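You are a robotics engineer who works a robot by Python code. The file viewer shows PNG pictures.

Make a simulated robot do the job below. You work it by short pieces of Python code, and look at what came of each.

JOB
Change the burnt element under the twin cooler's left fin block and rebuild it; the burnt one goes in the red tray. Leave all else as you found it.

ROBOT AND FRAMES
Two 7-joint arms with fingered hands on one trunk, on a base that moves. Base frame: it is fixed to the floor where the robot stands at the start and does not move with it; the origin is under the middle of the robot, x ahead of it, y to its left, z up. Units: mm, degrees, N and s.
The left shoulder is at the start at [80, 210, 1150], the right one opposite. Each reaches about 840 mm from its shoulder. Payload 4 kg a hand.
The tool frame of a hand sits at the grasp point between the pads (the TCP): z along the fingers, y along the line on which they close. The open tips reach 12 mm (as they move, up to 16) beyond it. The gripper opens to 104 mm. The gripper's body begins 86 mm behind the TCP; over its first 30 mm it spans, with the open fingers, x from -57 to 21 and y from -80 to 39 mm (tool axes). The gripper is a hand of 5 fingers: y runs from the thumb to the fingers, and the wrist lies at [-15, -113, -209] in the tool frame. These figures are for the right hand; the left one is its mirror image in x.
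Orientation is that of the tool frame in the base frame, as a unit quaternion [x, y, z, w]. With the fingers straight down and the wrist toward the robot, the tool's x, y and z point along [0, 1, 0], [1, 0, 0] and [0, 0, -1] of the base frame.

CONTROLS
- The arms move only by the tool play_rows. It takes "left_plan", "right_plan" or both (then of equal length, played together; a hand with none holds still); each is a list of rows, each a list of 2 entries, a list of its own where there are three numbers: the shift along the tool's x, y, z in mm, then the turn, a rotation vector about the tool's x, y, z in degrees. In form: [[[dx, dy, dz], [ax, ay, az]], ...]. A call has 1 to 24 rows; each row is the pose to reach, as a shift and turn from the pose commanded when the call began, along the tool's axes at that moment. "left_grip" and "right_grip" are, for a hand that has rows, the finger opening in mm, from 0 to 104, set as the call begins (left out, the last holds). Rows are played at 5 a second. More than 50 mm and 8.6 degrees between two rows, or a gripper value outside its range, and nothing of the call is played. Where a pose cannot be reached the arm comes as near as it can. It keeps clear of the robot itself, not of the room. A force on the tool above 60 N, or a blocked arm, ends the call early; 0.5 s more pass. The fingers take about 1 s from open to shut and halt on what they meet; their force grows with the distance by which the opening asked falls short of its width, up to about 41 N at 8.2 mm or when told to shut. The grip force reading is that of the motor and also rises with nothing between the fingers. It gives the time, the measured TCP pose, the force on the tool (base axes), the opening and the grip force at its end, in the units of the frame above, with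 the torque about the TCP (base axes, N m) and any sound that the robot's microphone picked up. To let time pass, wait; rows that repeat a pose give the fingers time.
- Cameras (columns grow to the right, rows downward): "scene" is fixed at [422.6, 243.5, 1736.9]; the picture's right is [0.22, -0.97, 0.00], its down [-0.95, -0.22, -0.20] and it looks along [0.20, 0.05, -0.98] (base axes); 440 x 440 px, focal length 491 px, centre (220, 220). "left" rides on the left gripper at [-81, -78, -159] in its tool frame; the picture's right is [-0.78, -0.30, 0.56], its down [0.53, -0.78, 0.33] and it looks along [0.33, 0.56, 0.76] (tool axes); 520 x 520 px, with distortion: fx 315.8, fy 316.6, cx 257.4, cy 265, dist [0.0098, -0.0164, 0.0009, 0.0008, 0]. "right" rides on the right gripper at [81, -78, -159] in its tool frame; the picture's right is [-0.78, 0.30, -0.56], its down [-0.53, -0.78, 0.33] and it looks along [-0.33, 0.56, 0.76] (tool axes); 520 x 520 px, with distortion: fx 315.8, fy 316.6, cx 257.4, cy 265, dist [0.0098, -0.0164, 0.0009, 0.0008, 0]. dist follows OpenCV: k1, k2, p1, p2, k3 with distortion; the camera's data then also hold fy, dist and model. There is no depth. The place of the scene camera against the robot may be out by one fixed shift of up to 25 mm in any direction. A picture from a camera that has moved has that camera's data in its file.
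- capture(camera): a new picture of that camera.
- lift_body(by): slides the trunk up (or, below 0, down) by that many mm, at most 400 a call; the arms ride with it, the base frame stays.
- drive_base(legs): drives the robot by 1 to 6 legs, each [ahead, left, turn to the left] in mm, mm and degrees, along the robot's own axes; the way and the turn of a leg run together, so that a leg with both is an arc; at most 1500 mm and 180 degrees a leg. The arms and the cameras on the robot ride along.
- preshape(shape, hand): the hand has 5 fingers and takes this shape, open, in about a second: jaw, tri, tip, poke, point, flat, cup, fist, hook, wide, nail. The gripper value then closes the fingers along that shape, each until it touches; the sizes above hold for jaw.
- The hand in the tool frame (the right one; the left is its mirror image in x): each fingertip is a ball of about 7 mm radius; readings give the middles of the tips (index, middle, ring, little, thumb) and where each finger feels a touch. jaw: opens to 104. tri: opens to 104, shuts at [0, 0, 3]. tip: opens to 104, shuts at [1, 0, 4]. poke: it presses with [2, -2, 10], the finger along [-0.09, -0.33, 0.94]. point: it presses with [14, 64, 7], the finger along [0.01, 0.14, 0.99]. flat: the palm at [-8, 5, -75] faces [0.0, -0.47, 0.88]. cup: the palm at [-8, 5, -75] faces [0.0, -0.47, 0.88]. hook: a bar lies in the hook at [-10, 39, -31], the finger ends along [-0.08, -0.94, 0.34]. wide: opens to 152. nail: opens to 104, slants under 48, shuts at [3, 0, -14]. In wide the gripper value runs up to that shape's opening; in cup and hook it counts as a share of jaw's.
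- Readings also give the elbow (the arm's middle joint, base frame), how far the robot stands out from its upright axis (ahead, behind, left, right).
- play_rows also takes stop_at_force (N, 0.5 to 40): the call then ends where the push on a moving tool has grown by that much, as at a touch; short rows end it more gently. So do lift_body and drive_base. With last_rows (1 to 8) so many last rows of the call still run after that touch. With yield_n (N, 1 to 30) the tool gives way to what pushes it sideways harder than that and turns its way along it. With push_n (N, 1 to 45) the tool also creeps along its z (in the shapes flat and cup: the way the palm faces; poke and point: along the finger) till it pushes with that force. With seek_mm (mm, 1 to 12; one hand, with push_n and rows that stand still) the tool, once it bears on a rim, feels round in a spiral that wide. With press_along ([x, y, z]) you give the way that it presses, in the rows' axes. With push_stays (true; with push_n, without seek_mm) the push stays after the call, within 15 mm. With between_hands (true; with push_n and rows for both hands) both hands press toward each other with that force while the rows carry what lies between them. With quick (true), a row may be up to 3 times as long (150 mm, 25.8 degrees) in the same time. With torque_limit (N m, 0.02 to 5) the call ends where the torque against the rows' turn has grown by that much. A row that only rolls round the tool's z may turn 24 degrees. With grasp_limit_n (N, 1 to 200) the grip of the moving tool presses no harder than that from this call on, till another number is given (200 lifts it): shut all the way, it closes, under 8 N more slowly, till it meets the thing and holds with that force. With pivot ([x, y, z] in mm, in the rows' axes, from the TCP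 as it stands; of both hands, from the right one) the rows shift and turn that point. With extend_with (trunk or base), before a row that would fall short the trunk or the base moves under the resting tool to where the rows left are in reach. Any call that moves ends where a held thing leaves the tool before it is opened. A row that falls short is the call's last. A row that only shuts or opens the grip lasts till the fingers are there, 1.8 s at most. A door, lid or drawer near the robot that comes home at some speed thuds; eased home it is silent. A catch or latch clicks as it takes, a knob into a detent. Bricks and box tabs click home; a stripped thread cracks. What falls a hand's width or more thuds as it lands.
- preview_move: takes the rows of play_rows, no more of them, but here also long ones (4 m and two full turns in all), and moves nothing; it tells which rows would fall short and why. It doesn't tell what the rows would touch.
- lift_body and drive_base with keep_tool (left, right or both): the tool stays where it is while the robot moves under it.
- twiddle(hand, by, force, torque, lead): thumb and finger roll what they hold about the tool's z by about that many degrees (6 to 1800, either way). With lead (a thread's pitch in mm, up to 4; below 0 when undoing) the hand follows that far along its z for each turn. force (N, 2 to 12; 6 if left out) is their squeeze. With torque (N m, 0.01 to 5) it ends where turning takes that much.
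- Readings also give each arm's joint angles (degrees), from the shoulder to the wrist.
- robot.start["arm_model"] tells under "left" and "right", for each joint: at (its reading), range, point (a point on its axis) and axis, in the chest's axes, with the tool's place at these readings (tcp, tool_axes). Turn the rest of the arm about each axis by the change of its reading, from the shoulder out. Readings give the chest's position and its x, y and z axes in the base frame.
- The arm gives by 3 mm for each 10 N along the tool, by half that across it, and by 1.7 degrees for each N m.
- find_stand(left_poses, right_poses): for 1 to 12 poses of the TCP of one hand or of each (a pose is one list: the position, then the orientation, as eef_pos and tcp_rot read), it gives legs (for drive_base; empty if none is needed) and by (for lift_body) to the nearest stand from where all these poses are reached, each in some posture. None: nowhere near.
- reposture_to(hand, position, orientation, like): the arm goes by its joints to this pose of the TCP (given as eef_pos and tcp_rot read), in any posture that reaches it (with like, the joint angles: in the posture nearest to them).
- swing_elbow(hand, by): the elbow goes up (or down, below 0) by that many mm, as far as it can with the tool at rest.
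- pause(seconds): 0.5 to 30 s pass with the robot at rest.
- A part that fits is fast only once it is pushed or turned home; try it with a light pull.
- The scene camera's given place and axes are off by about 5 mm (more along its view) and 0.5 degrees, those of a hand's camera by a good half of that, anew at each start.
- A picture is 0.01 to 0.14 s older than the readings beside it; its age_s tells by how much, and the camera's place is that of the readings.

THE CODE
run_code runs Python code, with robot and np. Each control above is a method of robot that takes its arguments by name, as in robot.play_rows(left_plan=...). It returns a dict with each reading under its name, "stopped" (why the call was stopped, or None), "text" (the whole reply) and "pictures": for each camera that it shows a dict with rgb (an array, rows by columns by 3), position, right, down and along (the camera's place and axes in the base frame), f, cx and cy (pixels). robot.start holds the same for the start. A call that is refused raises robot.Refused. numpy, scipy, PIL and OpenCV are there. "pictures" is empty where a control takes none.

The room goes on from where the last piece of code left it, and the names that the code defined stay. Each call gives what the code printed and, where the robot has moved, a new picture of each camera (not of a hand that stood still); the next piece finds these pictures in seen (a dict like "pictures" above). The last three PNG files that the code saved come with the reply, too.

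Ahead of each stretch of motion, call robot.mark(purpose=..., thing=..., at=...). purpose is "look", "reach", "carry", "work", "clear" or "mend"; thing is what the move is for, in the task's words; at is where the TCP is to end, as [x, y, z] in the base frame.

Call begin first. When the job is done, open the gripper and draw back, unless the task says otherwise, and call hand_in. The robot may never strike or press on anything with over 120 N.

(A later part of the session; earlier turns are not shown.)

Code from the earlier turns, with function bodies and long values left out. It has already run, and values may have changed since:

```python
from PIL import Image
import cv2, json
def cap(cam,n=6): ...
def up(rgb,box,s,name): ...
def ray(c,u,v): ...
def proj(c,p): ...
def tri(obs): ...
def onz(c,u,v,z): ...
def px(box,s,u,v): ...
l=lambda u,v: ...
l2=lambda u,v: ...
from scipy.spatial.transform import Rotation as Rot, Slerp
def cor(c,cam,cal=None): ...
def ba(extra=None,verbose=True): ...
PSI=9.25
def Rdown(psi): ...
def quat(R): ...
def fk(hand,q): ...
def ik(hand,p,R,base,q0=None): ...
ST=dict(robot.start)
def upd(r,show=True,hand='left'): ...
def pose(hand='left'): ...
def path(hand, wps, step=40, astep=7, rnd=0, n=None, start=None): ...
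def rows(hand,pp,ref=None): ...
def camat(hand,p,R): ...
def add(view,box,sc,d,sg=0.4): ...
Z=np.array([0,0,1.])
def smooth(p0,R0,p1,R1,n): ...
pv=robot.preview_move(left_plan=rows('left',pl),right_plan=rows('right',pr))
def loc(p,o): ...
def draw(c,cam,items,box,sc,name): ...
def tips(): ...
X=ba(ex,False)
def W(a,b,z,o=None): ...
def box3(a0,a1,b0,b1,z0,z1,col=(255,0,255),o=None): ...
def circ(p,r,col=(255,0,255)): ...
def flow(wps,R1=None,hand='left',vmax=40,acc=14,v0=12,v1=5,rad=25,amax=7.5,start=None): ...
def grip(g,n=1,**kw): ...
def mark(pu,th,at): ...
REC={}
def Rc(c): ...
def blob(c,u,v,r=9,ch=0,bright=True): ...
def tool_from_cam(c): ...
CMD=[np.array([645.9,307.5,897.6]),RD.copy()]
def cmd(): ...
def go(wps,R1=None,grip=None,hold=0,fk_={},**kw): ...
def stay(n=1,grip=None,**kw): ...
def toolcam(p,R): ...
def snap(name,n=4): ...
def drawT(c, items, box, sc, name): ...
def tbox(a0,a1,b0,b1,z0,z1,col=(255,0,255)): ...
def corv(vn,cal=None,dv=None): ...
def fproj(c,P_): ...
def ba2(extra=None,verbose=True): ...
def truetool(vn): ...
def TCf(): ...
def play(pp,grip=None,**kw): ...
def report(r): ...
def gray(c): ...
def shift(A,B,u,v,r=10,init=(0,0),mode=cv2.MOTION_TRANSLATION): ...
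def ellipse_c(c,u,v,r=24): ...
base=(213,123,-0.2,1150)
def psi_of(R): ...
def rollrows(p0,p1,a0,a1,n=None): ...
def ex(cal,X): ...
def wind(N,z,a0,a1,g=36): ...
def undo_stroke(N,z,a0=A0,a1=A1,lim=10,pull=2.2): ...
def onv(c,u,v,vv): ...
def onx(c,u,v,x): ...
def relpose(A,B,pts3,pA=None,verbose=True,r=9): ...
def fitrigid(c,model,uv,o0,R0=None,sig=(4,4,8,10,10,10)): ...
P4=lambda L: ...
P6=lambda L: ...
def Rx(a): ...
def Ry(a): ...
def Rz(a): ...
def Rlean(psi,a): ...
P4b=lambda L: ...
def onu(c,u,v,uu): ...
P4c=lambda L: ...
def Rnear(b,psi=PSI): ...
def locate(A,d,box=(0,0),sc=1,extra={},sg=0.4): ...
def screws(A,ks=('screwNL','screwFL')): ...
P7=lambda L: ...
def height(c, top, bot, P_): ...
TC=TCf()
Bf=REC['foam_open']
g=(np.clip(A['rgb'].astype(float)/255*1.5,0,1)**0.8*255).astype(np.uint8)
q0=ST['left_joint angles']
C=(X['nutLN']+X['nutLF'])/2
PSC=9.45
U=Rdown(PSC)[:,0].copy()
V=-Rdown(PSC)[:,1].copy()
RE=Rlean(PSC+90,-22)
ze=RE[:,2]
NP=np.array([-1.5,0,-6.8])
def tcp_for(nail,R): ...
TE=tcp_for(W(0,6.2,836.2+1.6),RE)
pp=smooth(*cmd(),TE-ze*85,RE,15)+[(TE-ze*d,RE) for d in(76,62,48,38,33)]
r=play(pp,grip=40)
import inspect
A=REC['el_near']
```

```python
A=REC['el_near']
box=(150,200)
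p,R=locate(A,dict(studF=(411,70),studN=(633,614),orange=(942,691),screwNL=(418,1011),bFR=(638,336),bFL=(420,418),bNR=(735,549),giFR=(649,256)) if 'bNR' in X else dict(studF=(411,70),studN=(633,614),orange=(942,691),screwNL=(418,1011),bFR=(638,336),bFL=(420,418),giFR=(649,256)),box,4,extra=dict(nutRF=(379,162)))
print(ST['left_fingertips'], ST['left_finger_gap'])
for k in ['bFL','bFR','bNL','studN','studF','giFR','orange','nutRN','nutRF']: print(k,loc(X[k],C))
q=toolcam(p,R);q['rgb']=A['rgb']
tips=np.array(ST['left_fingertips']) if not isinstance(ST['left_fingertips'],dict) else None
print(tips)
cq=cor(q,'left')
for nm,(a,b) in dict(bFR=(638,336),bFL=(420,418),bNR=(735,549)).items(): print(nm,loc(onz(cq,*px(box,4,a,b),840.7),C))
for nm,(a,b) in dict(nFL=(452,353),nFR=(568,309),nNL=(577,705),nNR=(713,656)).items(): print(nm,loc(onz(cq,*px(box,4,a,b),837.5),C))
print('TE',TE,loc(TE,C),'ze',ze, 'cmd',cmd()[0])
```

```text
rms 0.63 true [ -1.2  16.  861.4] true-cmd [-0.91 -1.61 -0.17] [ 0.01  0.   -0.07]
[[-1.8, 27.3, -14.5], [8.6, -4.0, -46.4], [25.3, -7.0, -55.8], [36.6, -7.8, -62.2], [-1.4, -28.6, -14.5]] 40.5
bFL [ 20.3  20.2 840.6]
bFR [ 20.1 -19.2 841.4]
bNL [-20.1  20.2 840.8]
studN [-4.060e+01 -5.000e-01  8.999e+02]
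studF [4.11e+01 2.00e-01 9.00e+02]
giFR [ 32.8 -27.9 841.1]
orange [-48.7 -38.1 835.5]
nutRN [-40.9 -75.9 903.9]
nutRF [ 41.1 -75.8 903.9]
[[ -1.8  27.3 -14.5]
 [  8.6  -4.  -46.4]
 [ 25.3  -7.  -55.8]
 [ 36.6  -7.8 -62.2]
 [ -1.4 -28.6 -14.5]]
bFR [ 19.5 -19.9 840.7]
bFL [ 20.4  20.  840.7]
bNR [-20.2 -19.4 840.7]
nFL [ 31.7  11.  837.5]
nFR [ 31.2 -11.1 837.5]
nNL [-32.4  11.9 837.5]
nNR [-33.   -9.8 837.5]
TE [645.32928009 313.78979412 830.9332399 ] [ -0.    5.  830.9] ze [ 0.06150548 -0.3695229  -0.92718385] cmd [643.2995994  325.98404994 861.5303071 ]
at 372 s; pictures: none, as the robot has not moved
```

```python
up(A['rgb'],(190,215,290,315),10,'a.png')
up(A['rgb'],(235,325,335,425),10,'b.png')
tb=[p+R@t for t in tips[[0,4]]]
print([loc(t,C) for t in tb])
it=[(t,(255,0,255),7.5) for t in tb]
draw(q,'left',it,(150,200,410,460),4,'c.png')
```

```text
[array([ 26.1,  19.7, 875.5]), array([-29.8,  20.1, 875.3])]
at 372 s; pictures: a.png, b.png, c.png
```

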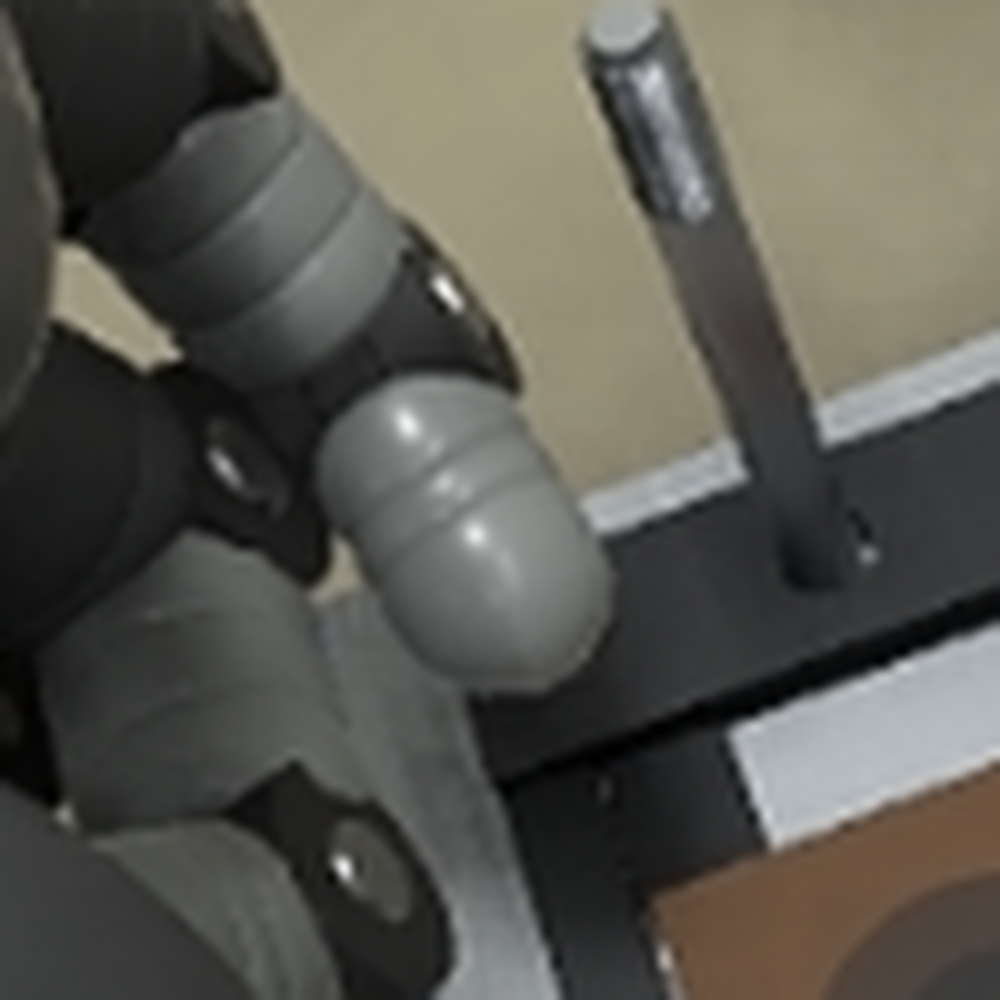

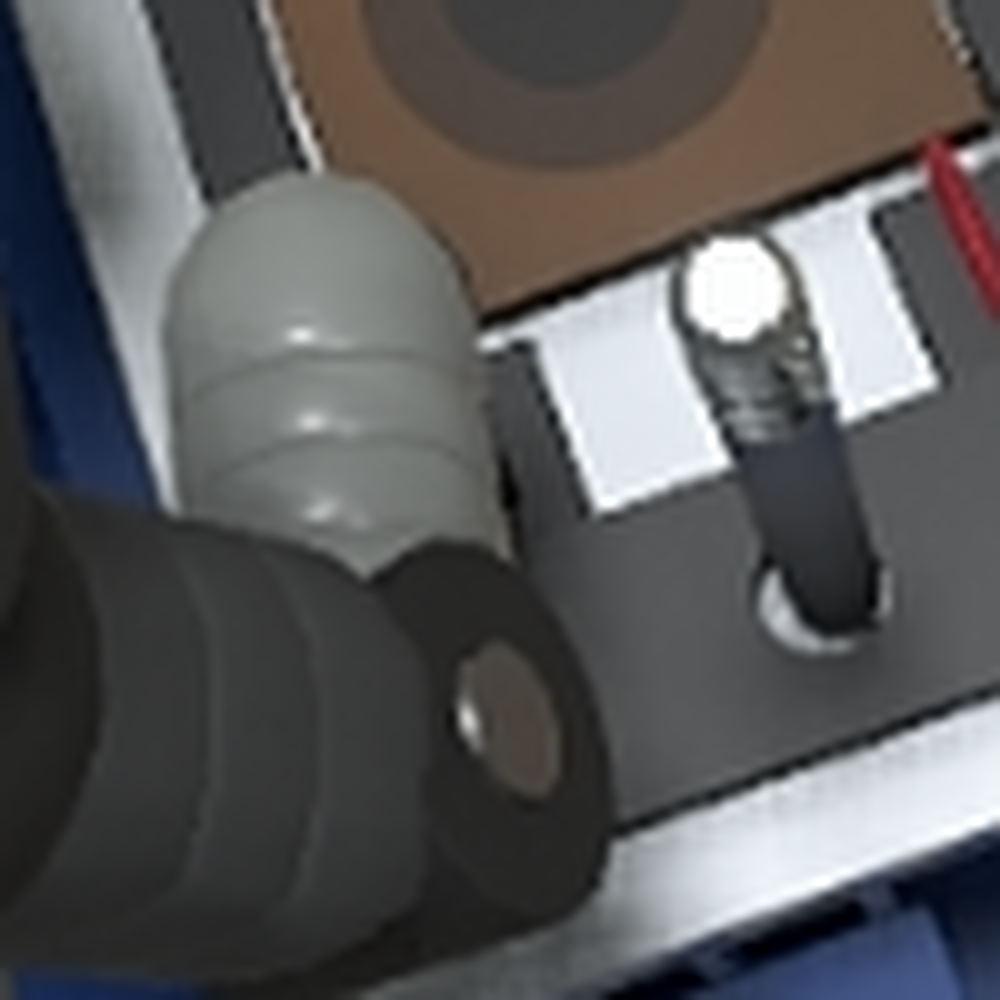

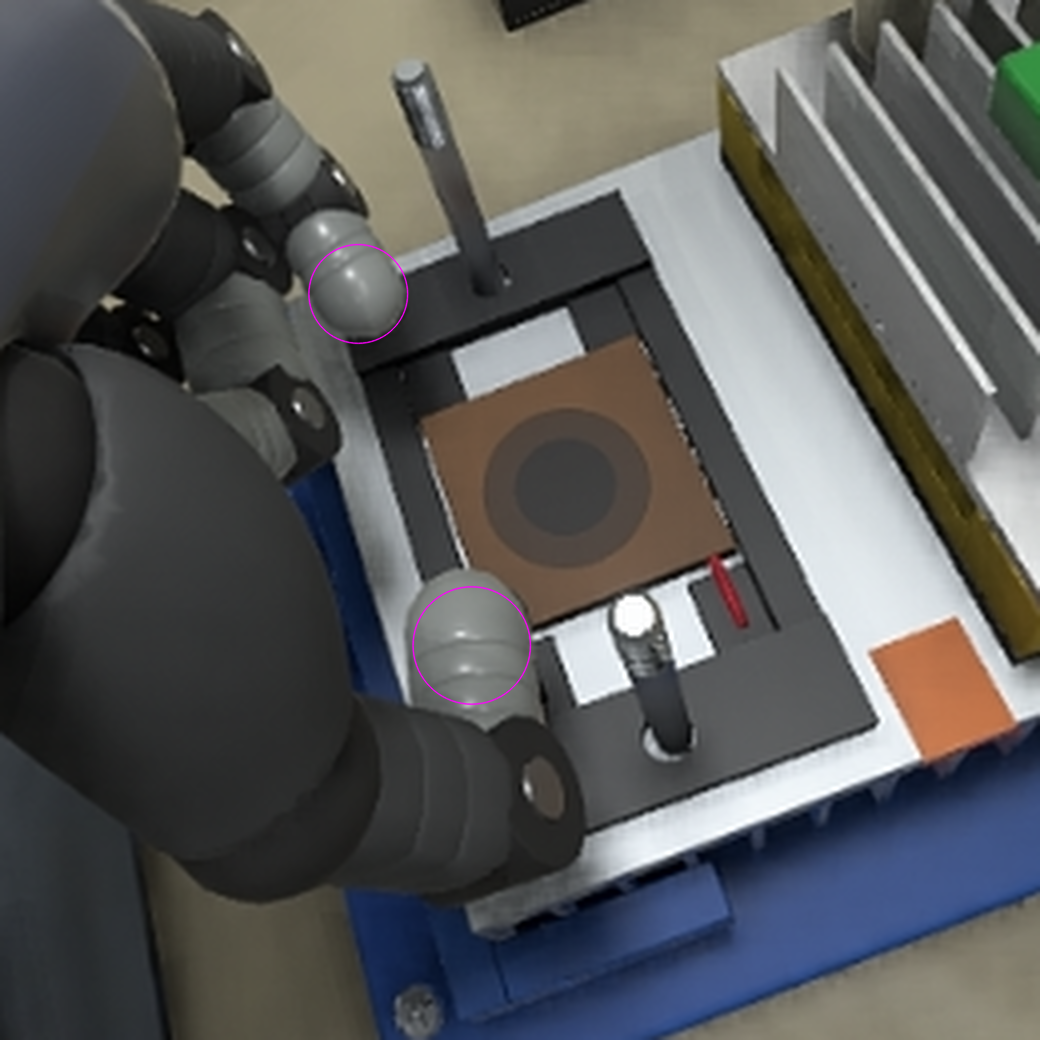

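```python
CMD[0]=p.copy()
BM=np.array([-1.6,-0.65,-14.5])
TE=W(0,8.5,845.0)-RE@BM
print(TE,loc(TE,C))
mark('reach','burnt element',TE)
pp=[(TE-ze*d,RE) for d in (27,20,14,9,6,4,2.5,1)]+[(TE-Z*d,RE) for d in (0,1,2,3)]
r=play(pp,stop_at_force=2.5)
print(r['left_fingertips'],{k:v for k,v in r.items() if 'touch' in k and 'left' in k})
B=snap('el_dn')
up(B['rgb'],(150,200,410,460),4,'a.png')
```

```text
[646.05119838 313.41143663 830.95646356] [7.00e-01 4.60e+00 8.31e+02]
planned end [646.1 313.4 828. ]
t 374.5 stop=stopped in row 9 (left hand): the force on the tool changed by as much as was asked; the commanded pose now lies on the row's line, as far along as the tool got cmd [645.8 314.9 834.7] meas-cmd [ 1.4  1.6 -0.5] rot [-0.06 -0.18 -0.16] F [-0.7, 0.6, 1.5] T [0.01, -0.04, -0.03] gap 40.6 gf 0.2
    {'left_touch': [[3.8, 29.7, -9.0], None, None, None, None]}
[[-1.8, 27.3, -14.5], [8.6, -4.0, -46.4], [25.3, -7.0, -55.8], [36.6, -7.8, -62.2], [-1.4, -28.6, -14.5]] {'left_touch': [[3.8, 29.7, -9.0], None, None, None, None]}
at 375 s; pictures: scene, left, a.png
```

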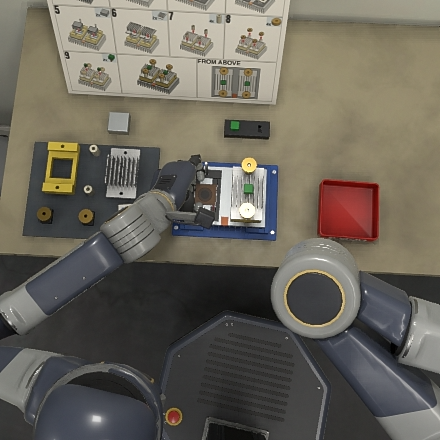

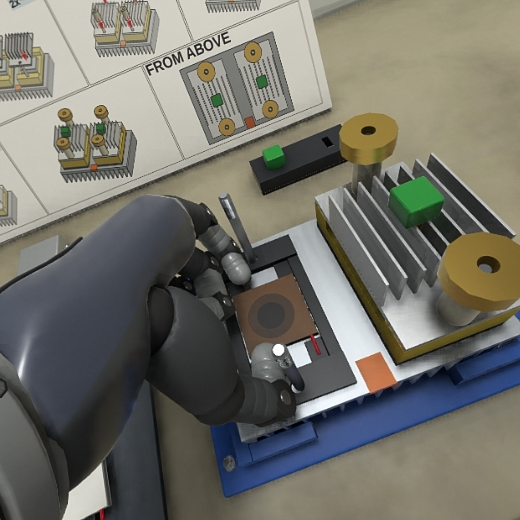

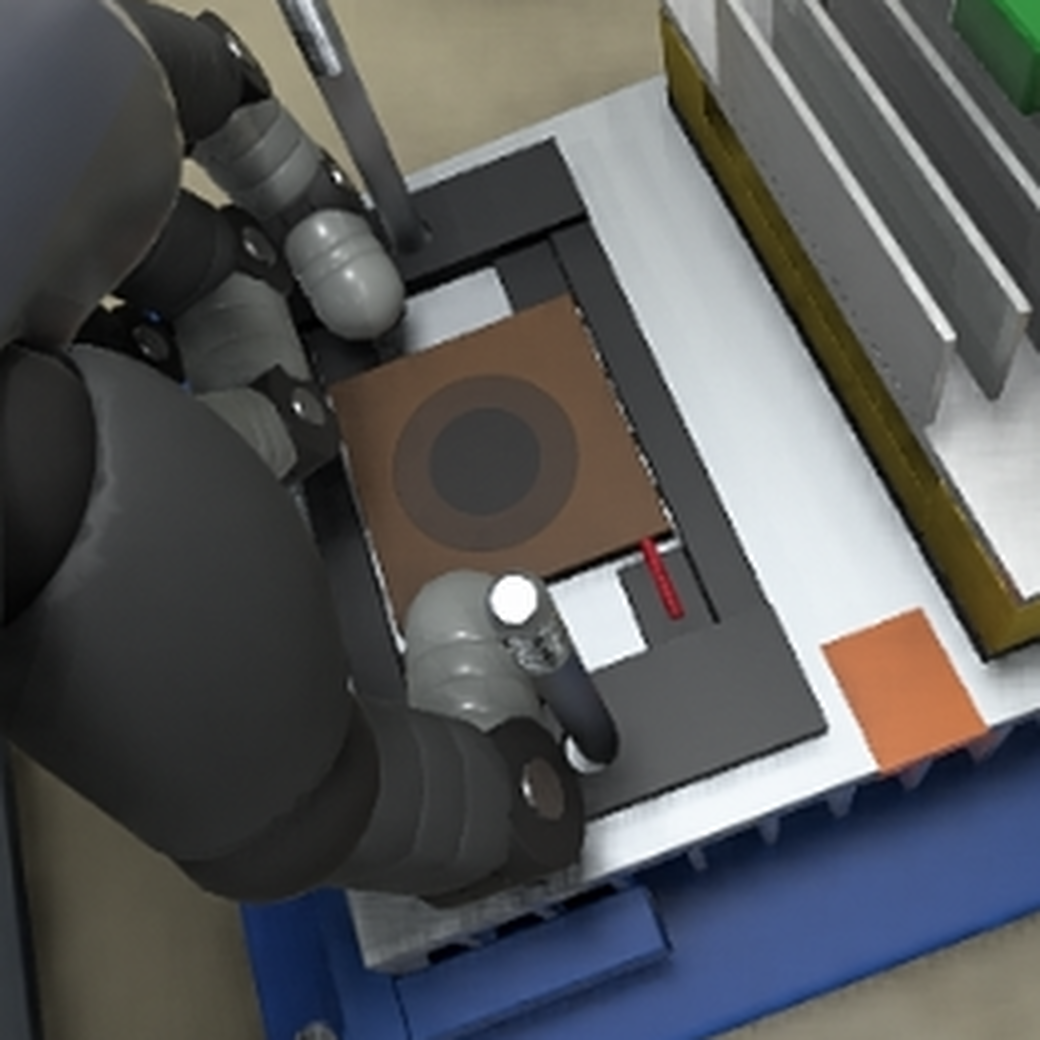

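```python
B=REC['el_dn'];box=(150,200)
pB,RB=locate(B,dict(studN=(513,600),orange=(904,690),bFR=(568,293),bFL=(329,385),giFR=(585,213)),box,4,extra=dict(nutRF=(368.5,130.5),screwNL=screws(B,('screwNL',))['screwNL']))
tips=np.array(ST['left_fingertips'])
print([loc(pB+RB@t,C) for t in tips], loc(pB+RB@np.array([3.8,29.7,-9]),C))
G=[W(a,b,z) for a,b,z in [(0,0,840.7),(20,20,840.7),(20,-20,840.7),(-20,-20,840.7),(33,-28,840.7),(49,-28,840.7),(-49,-28,840.7),(-30,-16,838.5),(31,-11,837.5),(-33,-11,837.5)]]+[X['orange'],X['screwNL'],X['hsNL']]
relpose(A,B,G,A['true'])
```

```text
rms 0.86 true [  1.5   6.3 835.3] true-cmd [0.83 0.37 0.56] [ 0.05 -0.14 -0.08]
[array([ 28.8,  10. , 849.5]), array([ -2.5,  31.7, 875.1]), array([ -5.5,  50.7, 877.6]), array([ -6.3,  63.5, 879.3]), array([-27.1,  10.5, 849.2])] [ 31.2  13.2 842.3]
n 10 rms 2.28 true [646.2 315.3 835.6] [  1.1   6.4 835.6] true-cmd [0.44 0.35 0.91] [-0.02 -0.15 -0.09]
at 375 s; pictures: none, as the robot has not moved
```

```python
CMD[0]=pB+np.array([-0.2,0,0.2])
p1=CMD[0]-0.8*U-1.3*V
dn=(RE.T@(-Z)).round(3).tolist()
r=play([(p1,RE)]*9,grip=36.5,push_n=3,press_along=dn)
print(r['left_fingertips'],r['left_touch'])
B2=snap('el_dn2')
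up(B2['rgb'],(150,200,410,460),4,'a.png')
G=[W(a,b,z) for a,b,z in [(20,-20,840.7),(-20,-20,840.7),(33,-28,840.7),(49,-28,840.7),(-49,-28,840.7),(-30,-16,838.5),(31,-11,837.5),(-33,-11,837.5)]]+[X['orange'],X['screwNL'],X['hsNL'],X['nutRF'],X['studN'],X['greenR']]
p2,R2=relpose(B,B2,G,B['true'])
print([loc(p2+R2@t,C) for t in np.array(r['left_fingertips'])[[0,4]]],[loc(p2+R2@np.array(t),C) for t in r['left_touch'] if t])
```

```text
planned end [645.9 313.9 835.5]
t 376.5 stop=None cmd [646.1 314.5 831.9] meas-cmd [ 2.  -0.8  0.9] rot [-0.16  0.05 -0.21] F [0.13, -0.08, 2.83] T [-0.03, 0.1, -0.02] gap 36.9 gf 0.0
    {'left_touch': [None, None, None, None, [2.4, -33.4, -9.5]]}
[[-1.3, 26.3, -14.0], [8.6, -4.0, -46.4], [26.1, -7.7, -55.3], [36.6, -7.8, -62.2], [-1.7, -25.6, -15.2]] [None, None, None, None, [2.4, -33.4, -9.5]]
n 10 rms 0.85 true [644.2 313.6 834.8] [ -1.2   5.  834.8] true-cmd [-1.93 -0.94  2.84] [ 0.03  0.82 -0.02]
[array([ 25.3,   9. , 847.9]), array([-26.6,   9.1, 849.9])] [array([-34.5,  10.8, 843.2])]
at 377 s; pictures: scene, left, a.png
```

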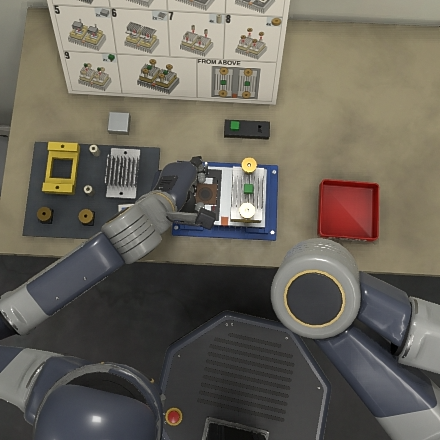

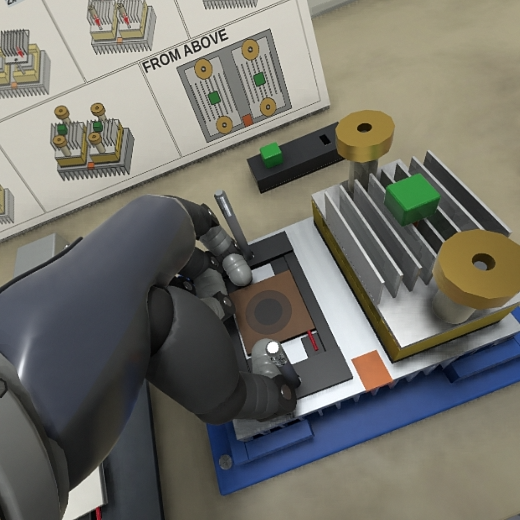

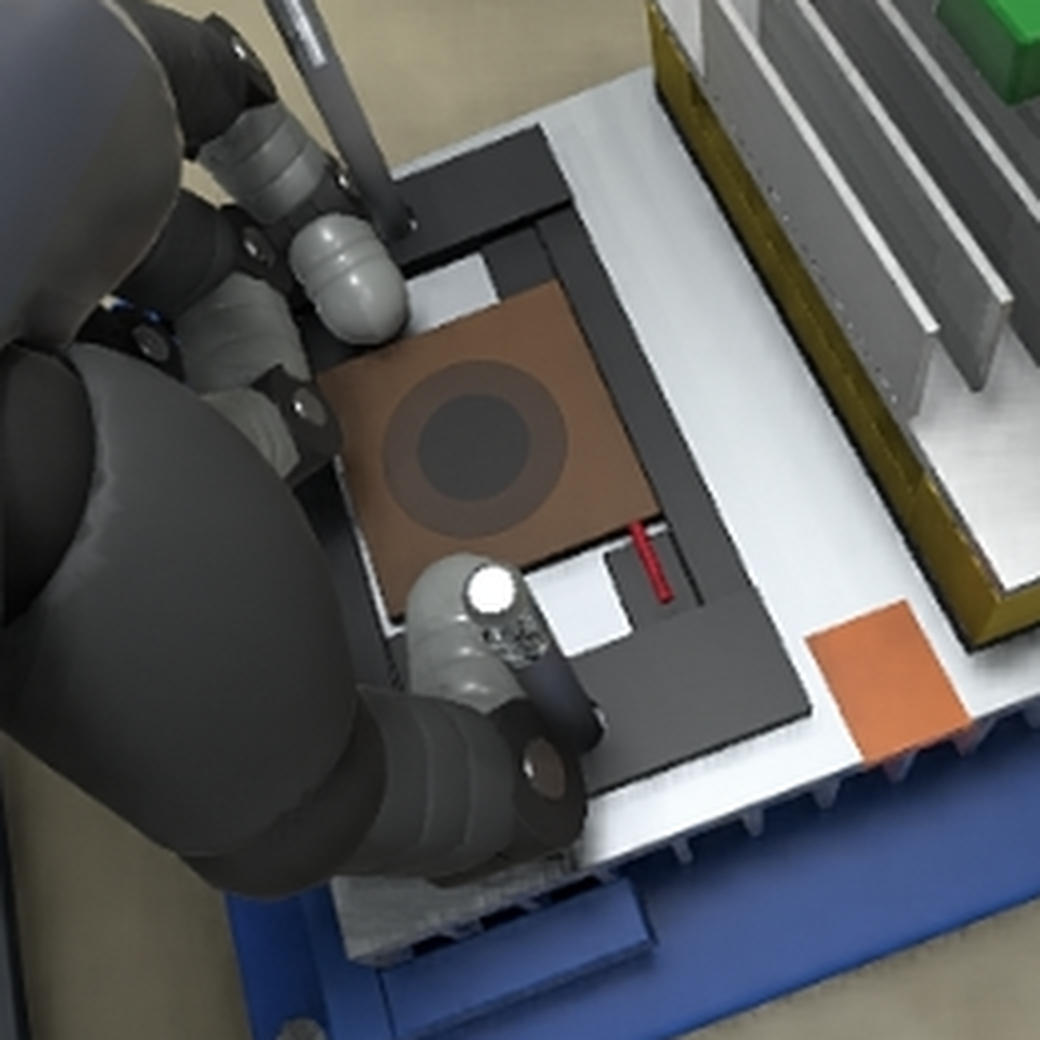

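```python
mark('reach','burnt element',CMD[0])
m0=pose()[0].copy()
r=play([cmd()]*5,grip=0,grasp_limit_n=5,push_n=3,press_along=dn)
print(r['left_fingertips'],r['left_touch'],pose()[0]-m0)
B3=snap('el_dn3')
up(B3['rgb'],(150,200,410,460),4,'a.png')
```

```text
planned end [646.1 314.5 831.9]
t 378.4 stop=None cmd [646.1 314.5 832.1] meas-cmd [ 1.9 -0.5  0.7] rot [-0.02  0.08 -0.12] F [-0.22, 0.77, 3.13] T [-0.03, 0.07, 0.04] gap 34.4 gf 5.1
    {'left_touch': [[1.8, 20.7, -7.6], None, None, None, [0.7, -24.0, -7.1]]}
[[-1.8, 24.7, -12.7], [8.7, -3.2, -56.8], [25.3, -6.5, -65.0], [36.7, -5.6, -69.6], [-1.7, -25.6, -15.2]] [[1.8, 20.7, -7.6], None, None, None, [0.7, -24.0, -7.1]] [-0.1  0.3  0. ]
at 378 s; pictures: scene, a.png
```

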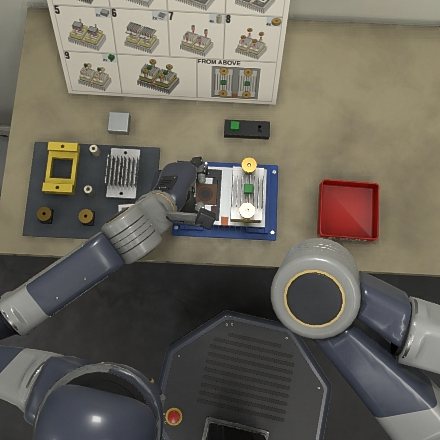

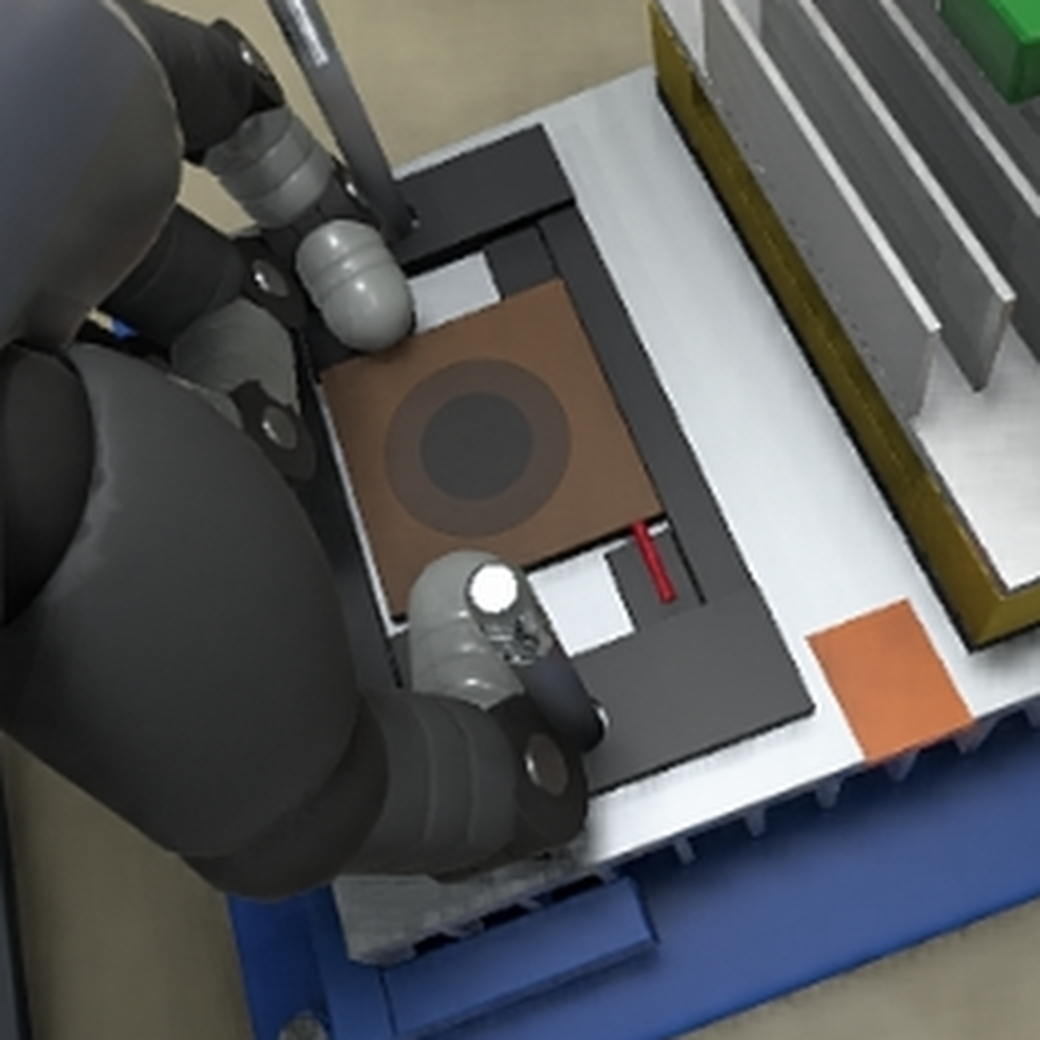

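```python
p0=cmd()[0]
mark('carry','burnt element',p0+13*Z)
r=play([(p0+d*Z,RE) for d in (1,2,3.5,5.5,8,11,13)])
print(r['left_fingertips'],r['left_touch'])
B4=snap('el_up')
up(B4['rgb'],(150,200,410,460),4,'a.png')
```

```text
t 380.1 stop=None cmd [646.1 314.5 845.1] meas-cmd [ 0.3 -0.7  0.8] rot [-0.08 -0.02 -0.19] F [-0.2, -0.2, -0.9] T [0.03, -0.03, 0.01] gap 34.3 gf 3.1
    {'left_touch': [[2.2, 20.2, -8.4], None, None, None, [1.8, -20.0, -7.1]]}
[[-1.8, 24.7, -12.7], [8.8, -3.2, -54.0], [25.0, -6.9, -61.4], [36.8, -6.8, -67.7], [-1.7, -25.6, -15.2]] [[2.2, 20.2, -8.4], None, None, None, [1.8, -20.0, -7.1]]
at 380 s; pictures: scene, left, a.png
```

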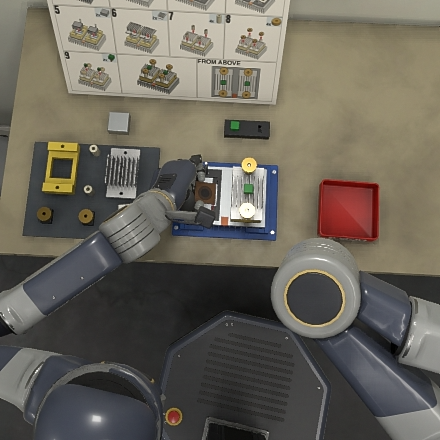

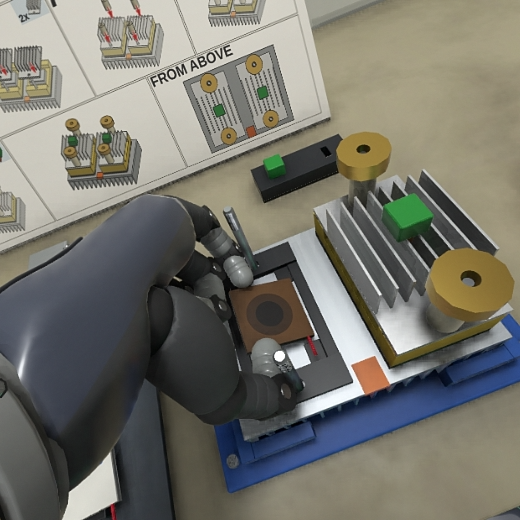

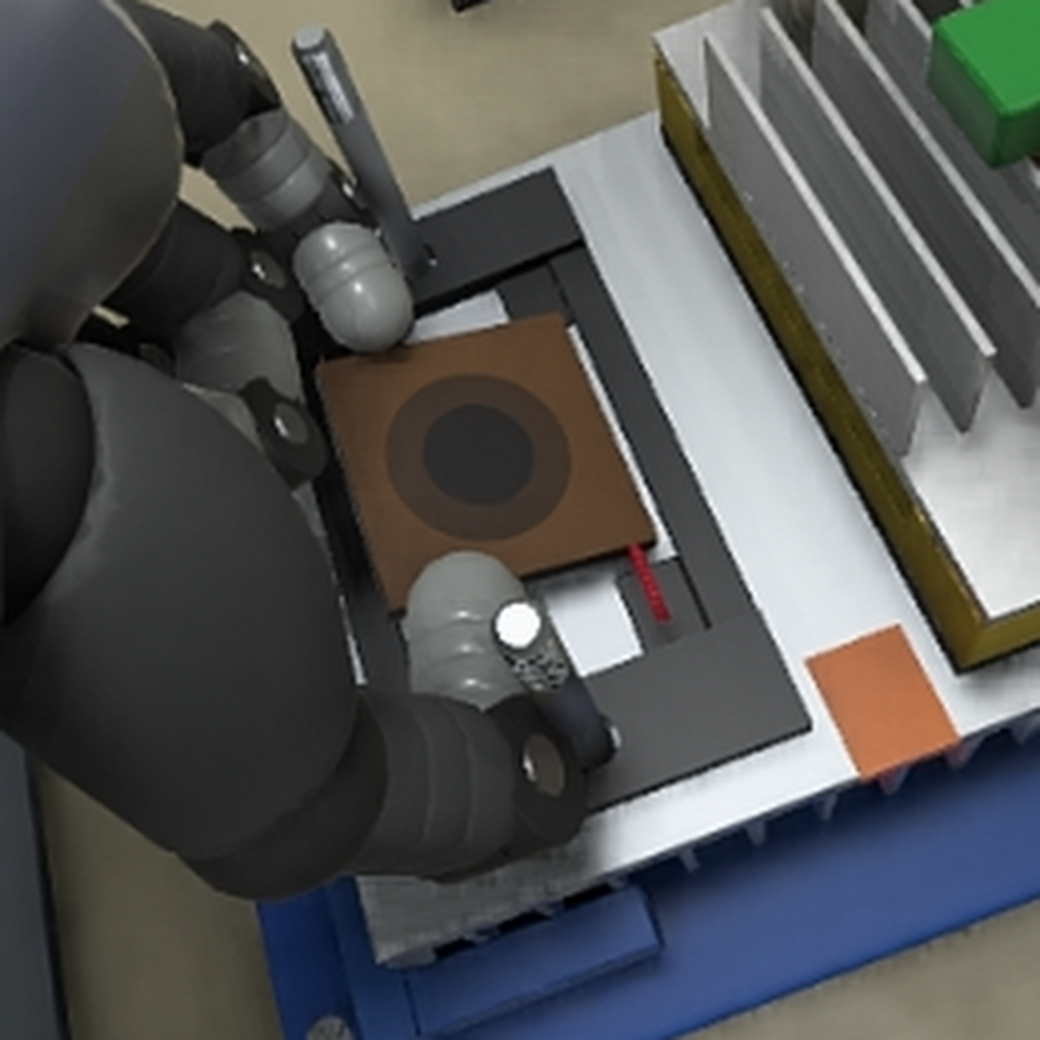

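```python
box=(150,200)
p4,R4=locate(B4,dict(studN=(517,624),studF=(310,38),orange=(883,702)),box,4,extra=dict(nutRF=(363.5,147.5),screwNL=screws(B4,('screwNL',))['screwNL']))
c4=cor(toolcam(p4,R4),'left')
mod=[(20,20,0),(20,-20,0),(-20,-20,0),(-20,20,0)]
uv=[px(box,4,*a) for a in [(317,365),(561,314),(654,539),(390,612)]]
x,e=fitrigid(c4,mod,uv,W(0,0,848),sig=(4,4,8,30,20,20));print(x,e)
Rr=np.array([U,V,Z]).T@Rot.from_rotvec(np.radians(x[3:])).as_matrix();o=W(x[0],x[1],848+x[2])
for m in mod: print(m,loc(o+Rr@np.array(m),C),loc(o+Rr@(np.array(m)+[0,0,-4.2]),C))
print([loc(p4+R4@t,C) for t in np.array(r['left_fingertips'])[[0,4]]],[loc(p4+R4@np.array(t),C) for t in r['left_touch'] if t])
print([ (Rr.T@(p4+R4@np.array(t)-o)).round(1) for t in [r['left_fingertips'][0],r['left_fingertips'][4],r['left_touch'][0],r['left_touch'][4]]])
up(B4['rgb'],(215,245,335,375),8,'a.png')
```

```text
rms 0.61 true [ -0.    5.2 845.9] true-cmd [-0.81 -0.58  0.8 ] [ 0.01  0.08 -0.02]
[ 1.93  0.18 -1.23 18.33 -1.3  -0.41] 0.26
(20, 20, 0) [ 22.   19.  853.5] [ 22.1  20.3 849.5]
(20, -20, 0) [ 21.9 -19.  840.9] [ 22.  -17.7 836.9]
(-20, -20, 0) [-18.1 -18.6 840.1] [-18.  -17.3 836.1]
(-20, 20, 0) [-18.   19.4 852.6] [-17.9  20.7 848.7]
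[array([ 24.7,   8.3, 858.3]), array([-25.6,   9.3, 860.7])] [array([ 20.2,  10.4, 852.8]), array([-20. ,   9.5, 851.8])]
[array([22.9, 11.4,  7.9]), array([-27.3,  12.9,  11. ]), array([18.3, 11.6,  2.1]), array([-21.9,  10.4,   2.4])]
at 380 s; pictures: a.png
```

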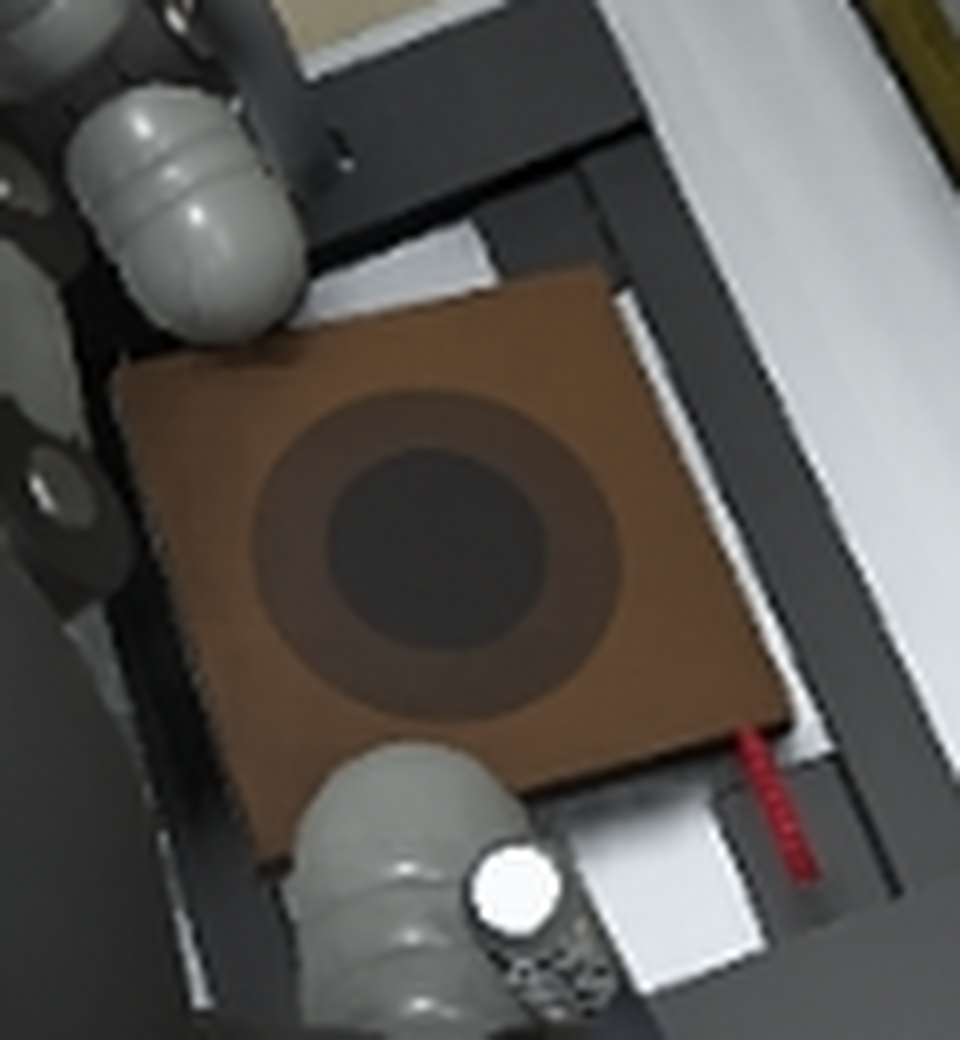

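```python
CMD[0]=p4.copy()
p0=cmd()[0]
r=play([(p0+d*Z,RE) for d in (1.5,3.5,5.5,7.5,9)])
print(r['left_fingertips'],r['left_touch'])
B5=snap('el_up2')
up(B5['rgb'],(150,200,410,460),4,'a.png')
```

```text
t 381.3 stop=None cmd [645.3 313.9 854.9] meas-cmd [ 1.8  0.7 -0.8] rot [ 0.07  0.15 -0.22] F [0.1, 0.0, 0.1] T [0.0, -0.03, 0.01] gap 34.3 gf 2.7
    {'left_touch': [[3.0, 20.9, -8.3], None, None, None, [2.0, -20.9, -6.6]]}
[[-1.8, 24.7, -12.7], [8.8, -3.2, -54.0], [25.0, -6.9, -61.4], [36.8, -6.8, -67.7], [-1.7, -25.6, -15.2]] [[3.0, 20.9, -8.3], None, None, None, [2.0, -20.9, -6.6]]
at 381 s; pictures: scene, left, a.png
```

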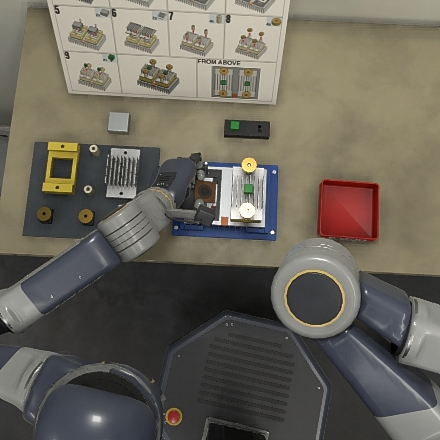

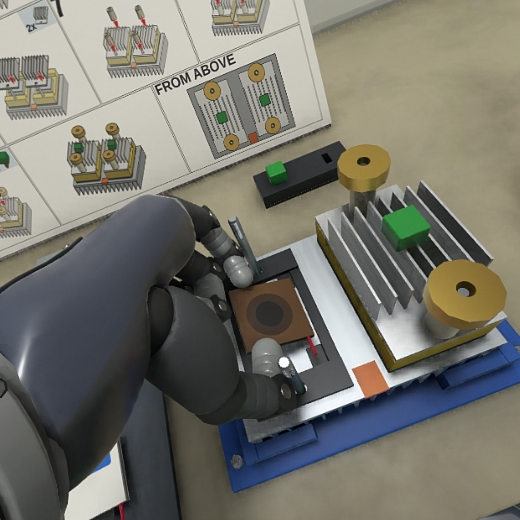

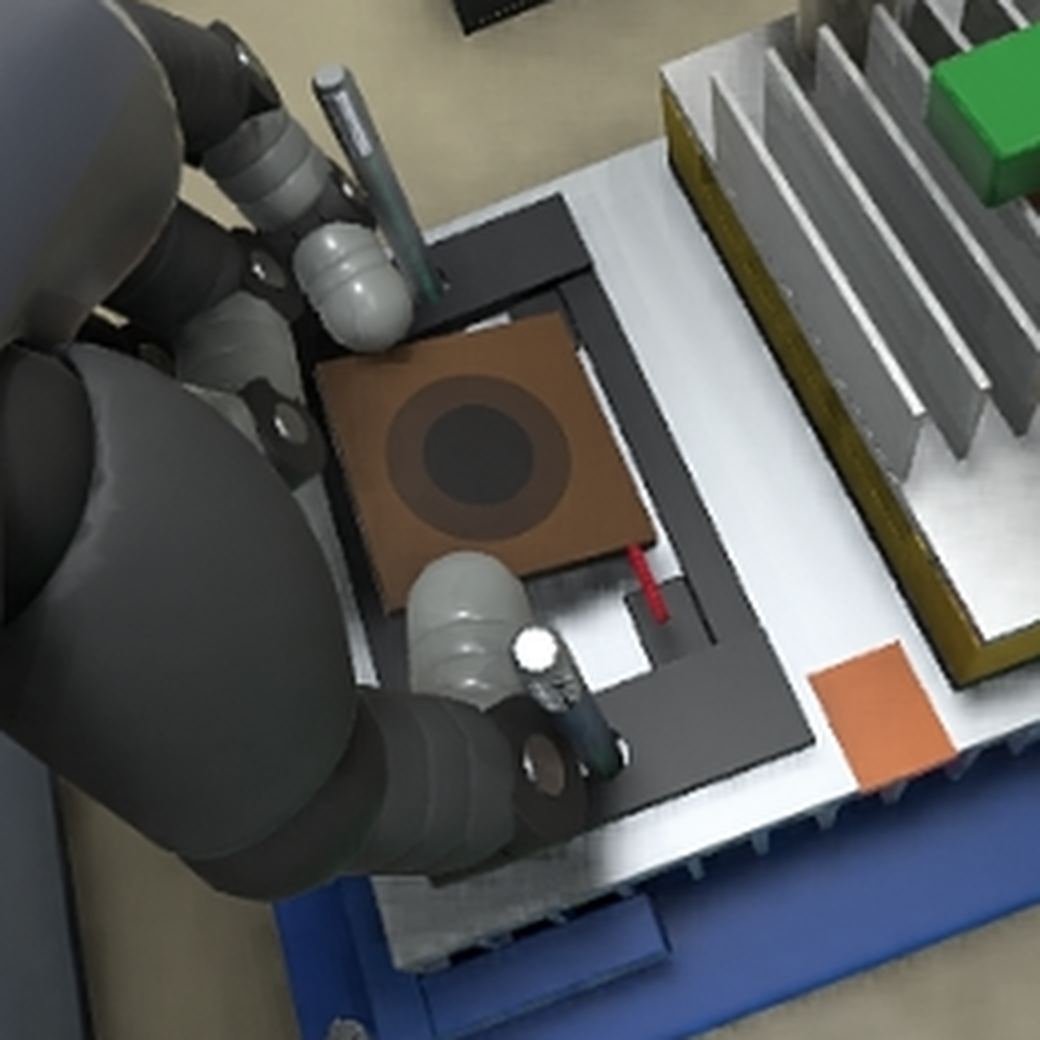

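```python
S=cap('scene',6)
up(S['rgb'],(300,160,400,260),10,'a.png')
T=TCf()
for nm,(a,b),xx in [('thumbIP',(545,765),-11),('thumb knuckle edge',(560,850),-2),('idxDIP',(348,187),-10),('idxPIP',(248,58),-10),('midDIP',(288,425),0),('mid2',(262,270),5)]:
    print(nm,onx(T,*px((150,200),4,a,b),xx))
print(ST['left_elbow'],ST['right_elbow'],ST['right_eef_pos'],ST['left_joints'] if 'left_joints' in ST else [k for k in ST if 'left' in k])
```

```text
thumbIP [-11.  -47.9 -24.8]
thumb knuckle edge [ -2.  -54.  -10.6]
idxDIP [-10.   39.  -22.2]
idxPIP [-10.   55.8 -39.2]
midDIP [  0.   -1.7 -39.5]
mid2 [  5.   31.  -27.8]
[310.7, 603.1, 1016.3] [483.4, 137.5, 1190.9] [557.7, -141.9, 1017.5] ['left_eef_pos', 'left_tcp_rot', 'left_wrist_force', 'left_ft_torque', 'left_finger_gap', 'left_grasp_force', 'left_shape', 'left_fingertips', 'left_joint angles', 'left_elbow', 'trunk travel left (down, up)', "left joints allow a turn about the tool's z of", 'left_mean force', 'left_touch', 'stopped in row 9 (left hand)', 'stopped in row 3 (left hand)', 'stopped in row 5 (left hand)', 'stopped in row 7 (left hand)', 'stopped in row 6 (left hand)', 'stopped in row 10 (left hand)', 'stopped in row 8 (left hand)']
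at 381 s; pictures: a.png
```

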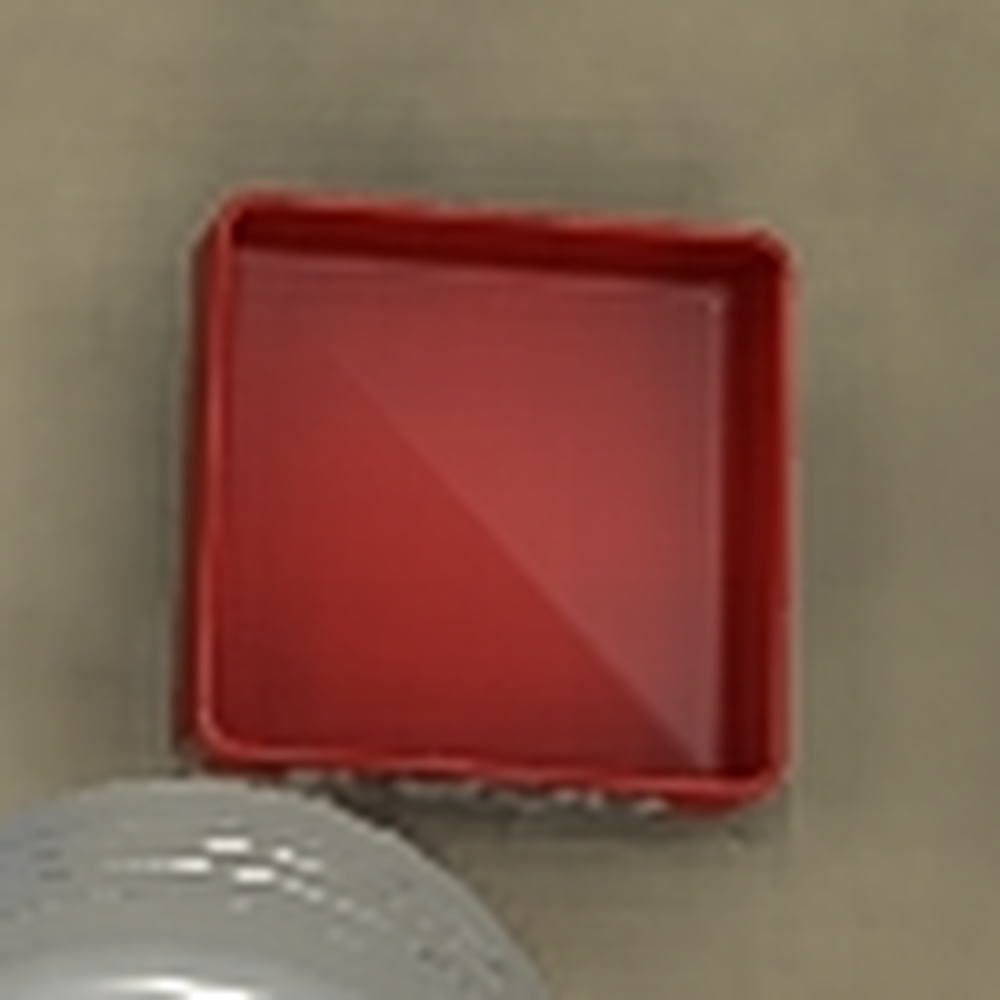

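```python
cs=cor(S,'scene');bx=(300,160)
fl=onz(cs,*px(bx,10,725,297),804.5);print('floorFR',fl)
for z in (820,825,830,835,840):
    print(z,[onz(cs,*px(bx,10,*a),z)[:2].tolist() for a in [(232,205),(782,243),(775,778),(212,740)]])
print(ST['left_joint angles'])
```

```text
floorFR [734.   -3.7 804.5]
820 [[726.5, 95.9], [741.8, -8.7], [638.2, -23.3], [622.6, 81.4]]
825 [[724.9, 96.7], [740.1, -7.4], [637.1, -21.9], [621.5, 82.3]]
830 [[723.2, 97.5], [738.3, -6.1], [635.9, -20.5], [620.5, 83.1]]
835 [[721.6, 98.2], [736.6, -4.7], [634.7, -19.1], [619.4, 84.0]]
840 [[719.9, 99.0], [734.9, -3.4], [633.6, -17.6], [618.3, 84.8]]
[82.3, 64.0, -103.8, 122.7, 40.1, -55.7, 65.6]
at 381 s; pictures: none, as the robot has not moved
```

```python
TR=np.array([676.7,40.7,0.]);RT=Rdown(53.3)
p0=cmd()[0]
a=p0-ze*20;b=np.array([*a[:2],903.]);c_=np.array([*a[:2],945.])
hov=TR+RT[:,1]*3+RT[:,0]*1.5+880*Z
d_=np.array([*hov[:2],945.])
pp=flow([(a,10),(b,20),c_,d_,hov],RT,start=cmd(),vmax=38,acc=10,v0=5,v1=6,rad=28)
print(len(pp))
for P_,R_ in pp: print(P_.round(0),Rot.from_matrix(RE.T@R_).magnitude().round(2))
pv=robot.preview_move(left_plan=rows('left',pp+[(hov-70*Z,RT)],cmd()));print(pv['text'])
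```

```text
17
Traceback (most recent call last):
  File "code112", line 8, in <module>
    for P_,R_ in pp: print(P_.round(0),Rot.from_matrix(RE.T@R_).magnitude().round(2))
                                       ^^^^^^^^^^^^^^^^^^^^^^^^^^^^^^^^^^^^^^^^^^
AttributeError: 'float' object has no attribute 'round'
at 381 s; pictures: none, as the robot has not moved
```

```python
for P_,R_ in pp: print(P_.round(0),round(np.degrees(Rot.from_matrix(RE.T@R_).magnitude()),1))
pv=robot.preview_move(left_plan=rows('left',pp+[(hov-70*Z,RT)],cmd()));print(pv['text'])
```

```text
[645. 317. 863.] 1.3
[644. 321. 871.] 2.9
[644. 321. 884.] 3.2
[644. 321. 902.] 3.2
[644. 320. 926.] 3.5
[647. 299. 941.] 7.8
[650. 273. 945.] 12.1
[654. 244. 945.] 16.8
[658. 209. 945.] 22.5
[663. 173. 945.] 28.4
[668. 137. 945.] 34.2
[672. 101. 945.] 40.1
[676.  69. 945.] 45.2
[679.  46. 935.] 49.5
[680.  40. 910.] 50.9
[680.  40. 890.] 50.9
[680.  40. 880.] 50.9
every row is in reach
left fingertips at the last pose, as now bent (base frame): [[699.0, 25.0, 823.0], [683.0, 50.0, 864.0], [691.0, 64.0, 871.0], [697.0, 74.0, 877.0], [659.0, 54.0, 825.0]]
at 381 s; pictures: scene
```

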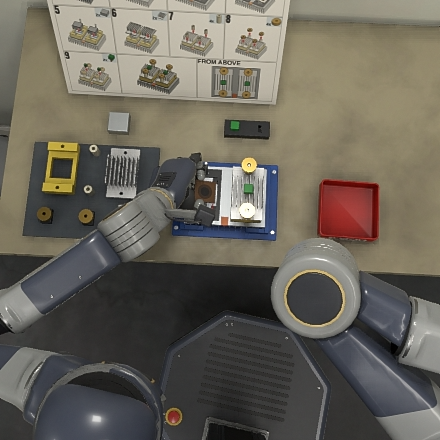

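```python
def retime(pp,R0,R1,i0,i1):
    rv=Rot.from_matrix(R0.T@R1).as_rotvec();out=[]
    for i,(P_,_) in enumerate(pp):
        t=float(np.clip((i-i0)/(i1-i0),0,1));t=0.7*t+0.3*(3*t*t-2*t**3)
        out.append((P_,R0@Rot.from_rotvec(rv*t).as_matrix()))
    return out
hov=TR+RT[:,1]*3+RT[:,0]*1.5+872*Z
c_=np.array([*a[:2],938.]);d_=np.array([668,140,938.])
pp=flow([(a,10),(b,20),c_,d_,hov+18*Z+np.array([0,4,0]),hov],RT,start=cmd(),vmax=36,acc=10,v0=5,v1=6,rad=26)
pp=retime(pp,RE,RT,3,12)
for P_,R_ in pp: print(P_.round(0),round(np.degrees(Rot.from_matrix(RE.T@R_).magnitude()),1))
mark('carry','burnt element',hov-62*Z)
r=play(pp)
print(r['left_touch'],r['left_elbow'],r['right_elbow'])
A=snap('tray_hov')
up(A['rgb'],(0,0,520,520),2,'a.png')
```

```text
[645. 317. 863.] 0.0
[644. 321. 872.] 0.0
[644. 321. 885.] 0.0
[644. 321. 905.] 0.0
[645. 314. 928.] 4.5
[648. 288. 937.] 9.8
[652. 261. 938.] 15.8
[657. 227. 938.] 22.2
[661. 191. 938.] 28.7
[665. 161. 938.] 35.0
[669. 134. 932.] 41.0
[672. 108. 922.] 46.4
[675.  83. 909.] 50.9
[678.  57. 896.] 50.9
[680.  43. 883.] 50.9
[680.  40. 872.] 50.9
t 385.3 stop=None cmd [680.   40.1 872. ] meas-cmd [1.7 0.4 0.4] rot [-0.21  0.15 -0.07] F [-0.1, 0.9, -0.2] T [0.01, 0.0, 0.0] gap 34.3 gf 2.8
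    {'left_touch': [[3.4, 19.5, -7.4], None, None, None, [2.4, -20.3, -7.0]]}
[[3.4, 19.5, -7.4], None, None, None, [2.4, -20.3, -7.0]] [574.8, 419.3, 1098.9] [483.4, 137.5, 1190.9]
at 385 s; pictures: scene, left, a.png
```

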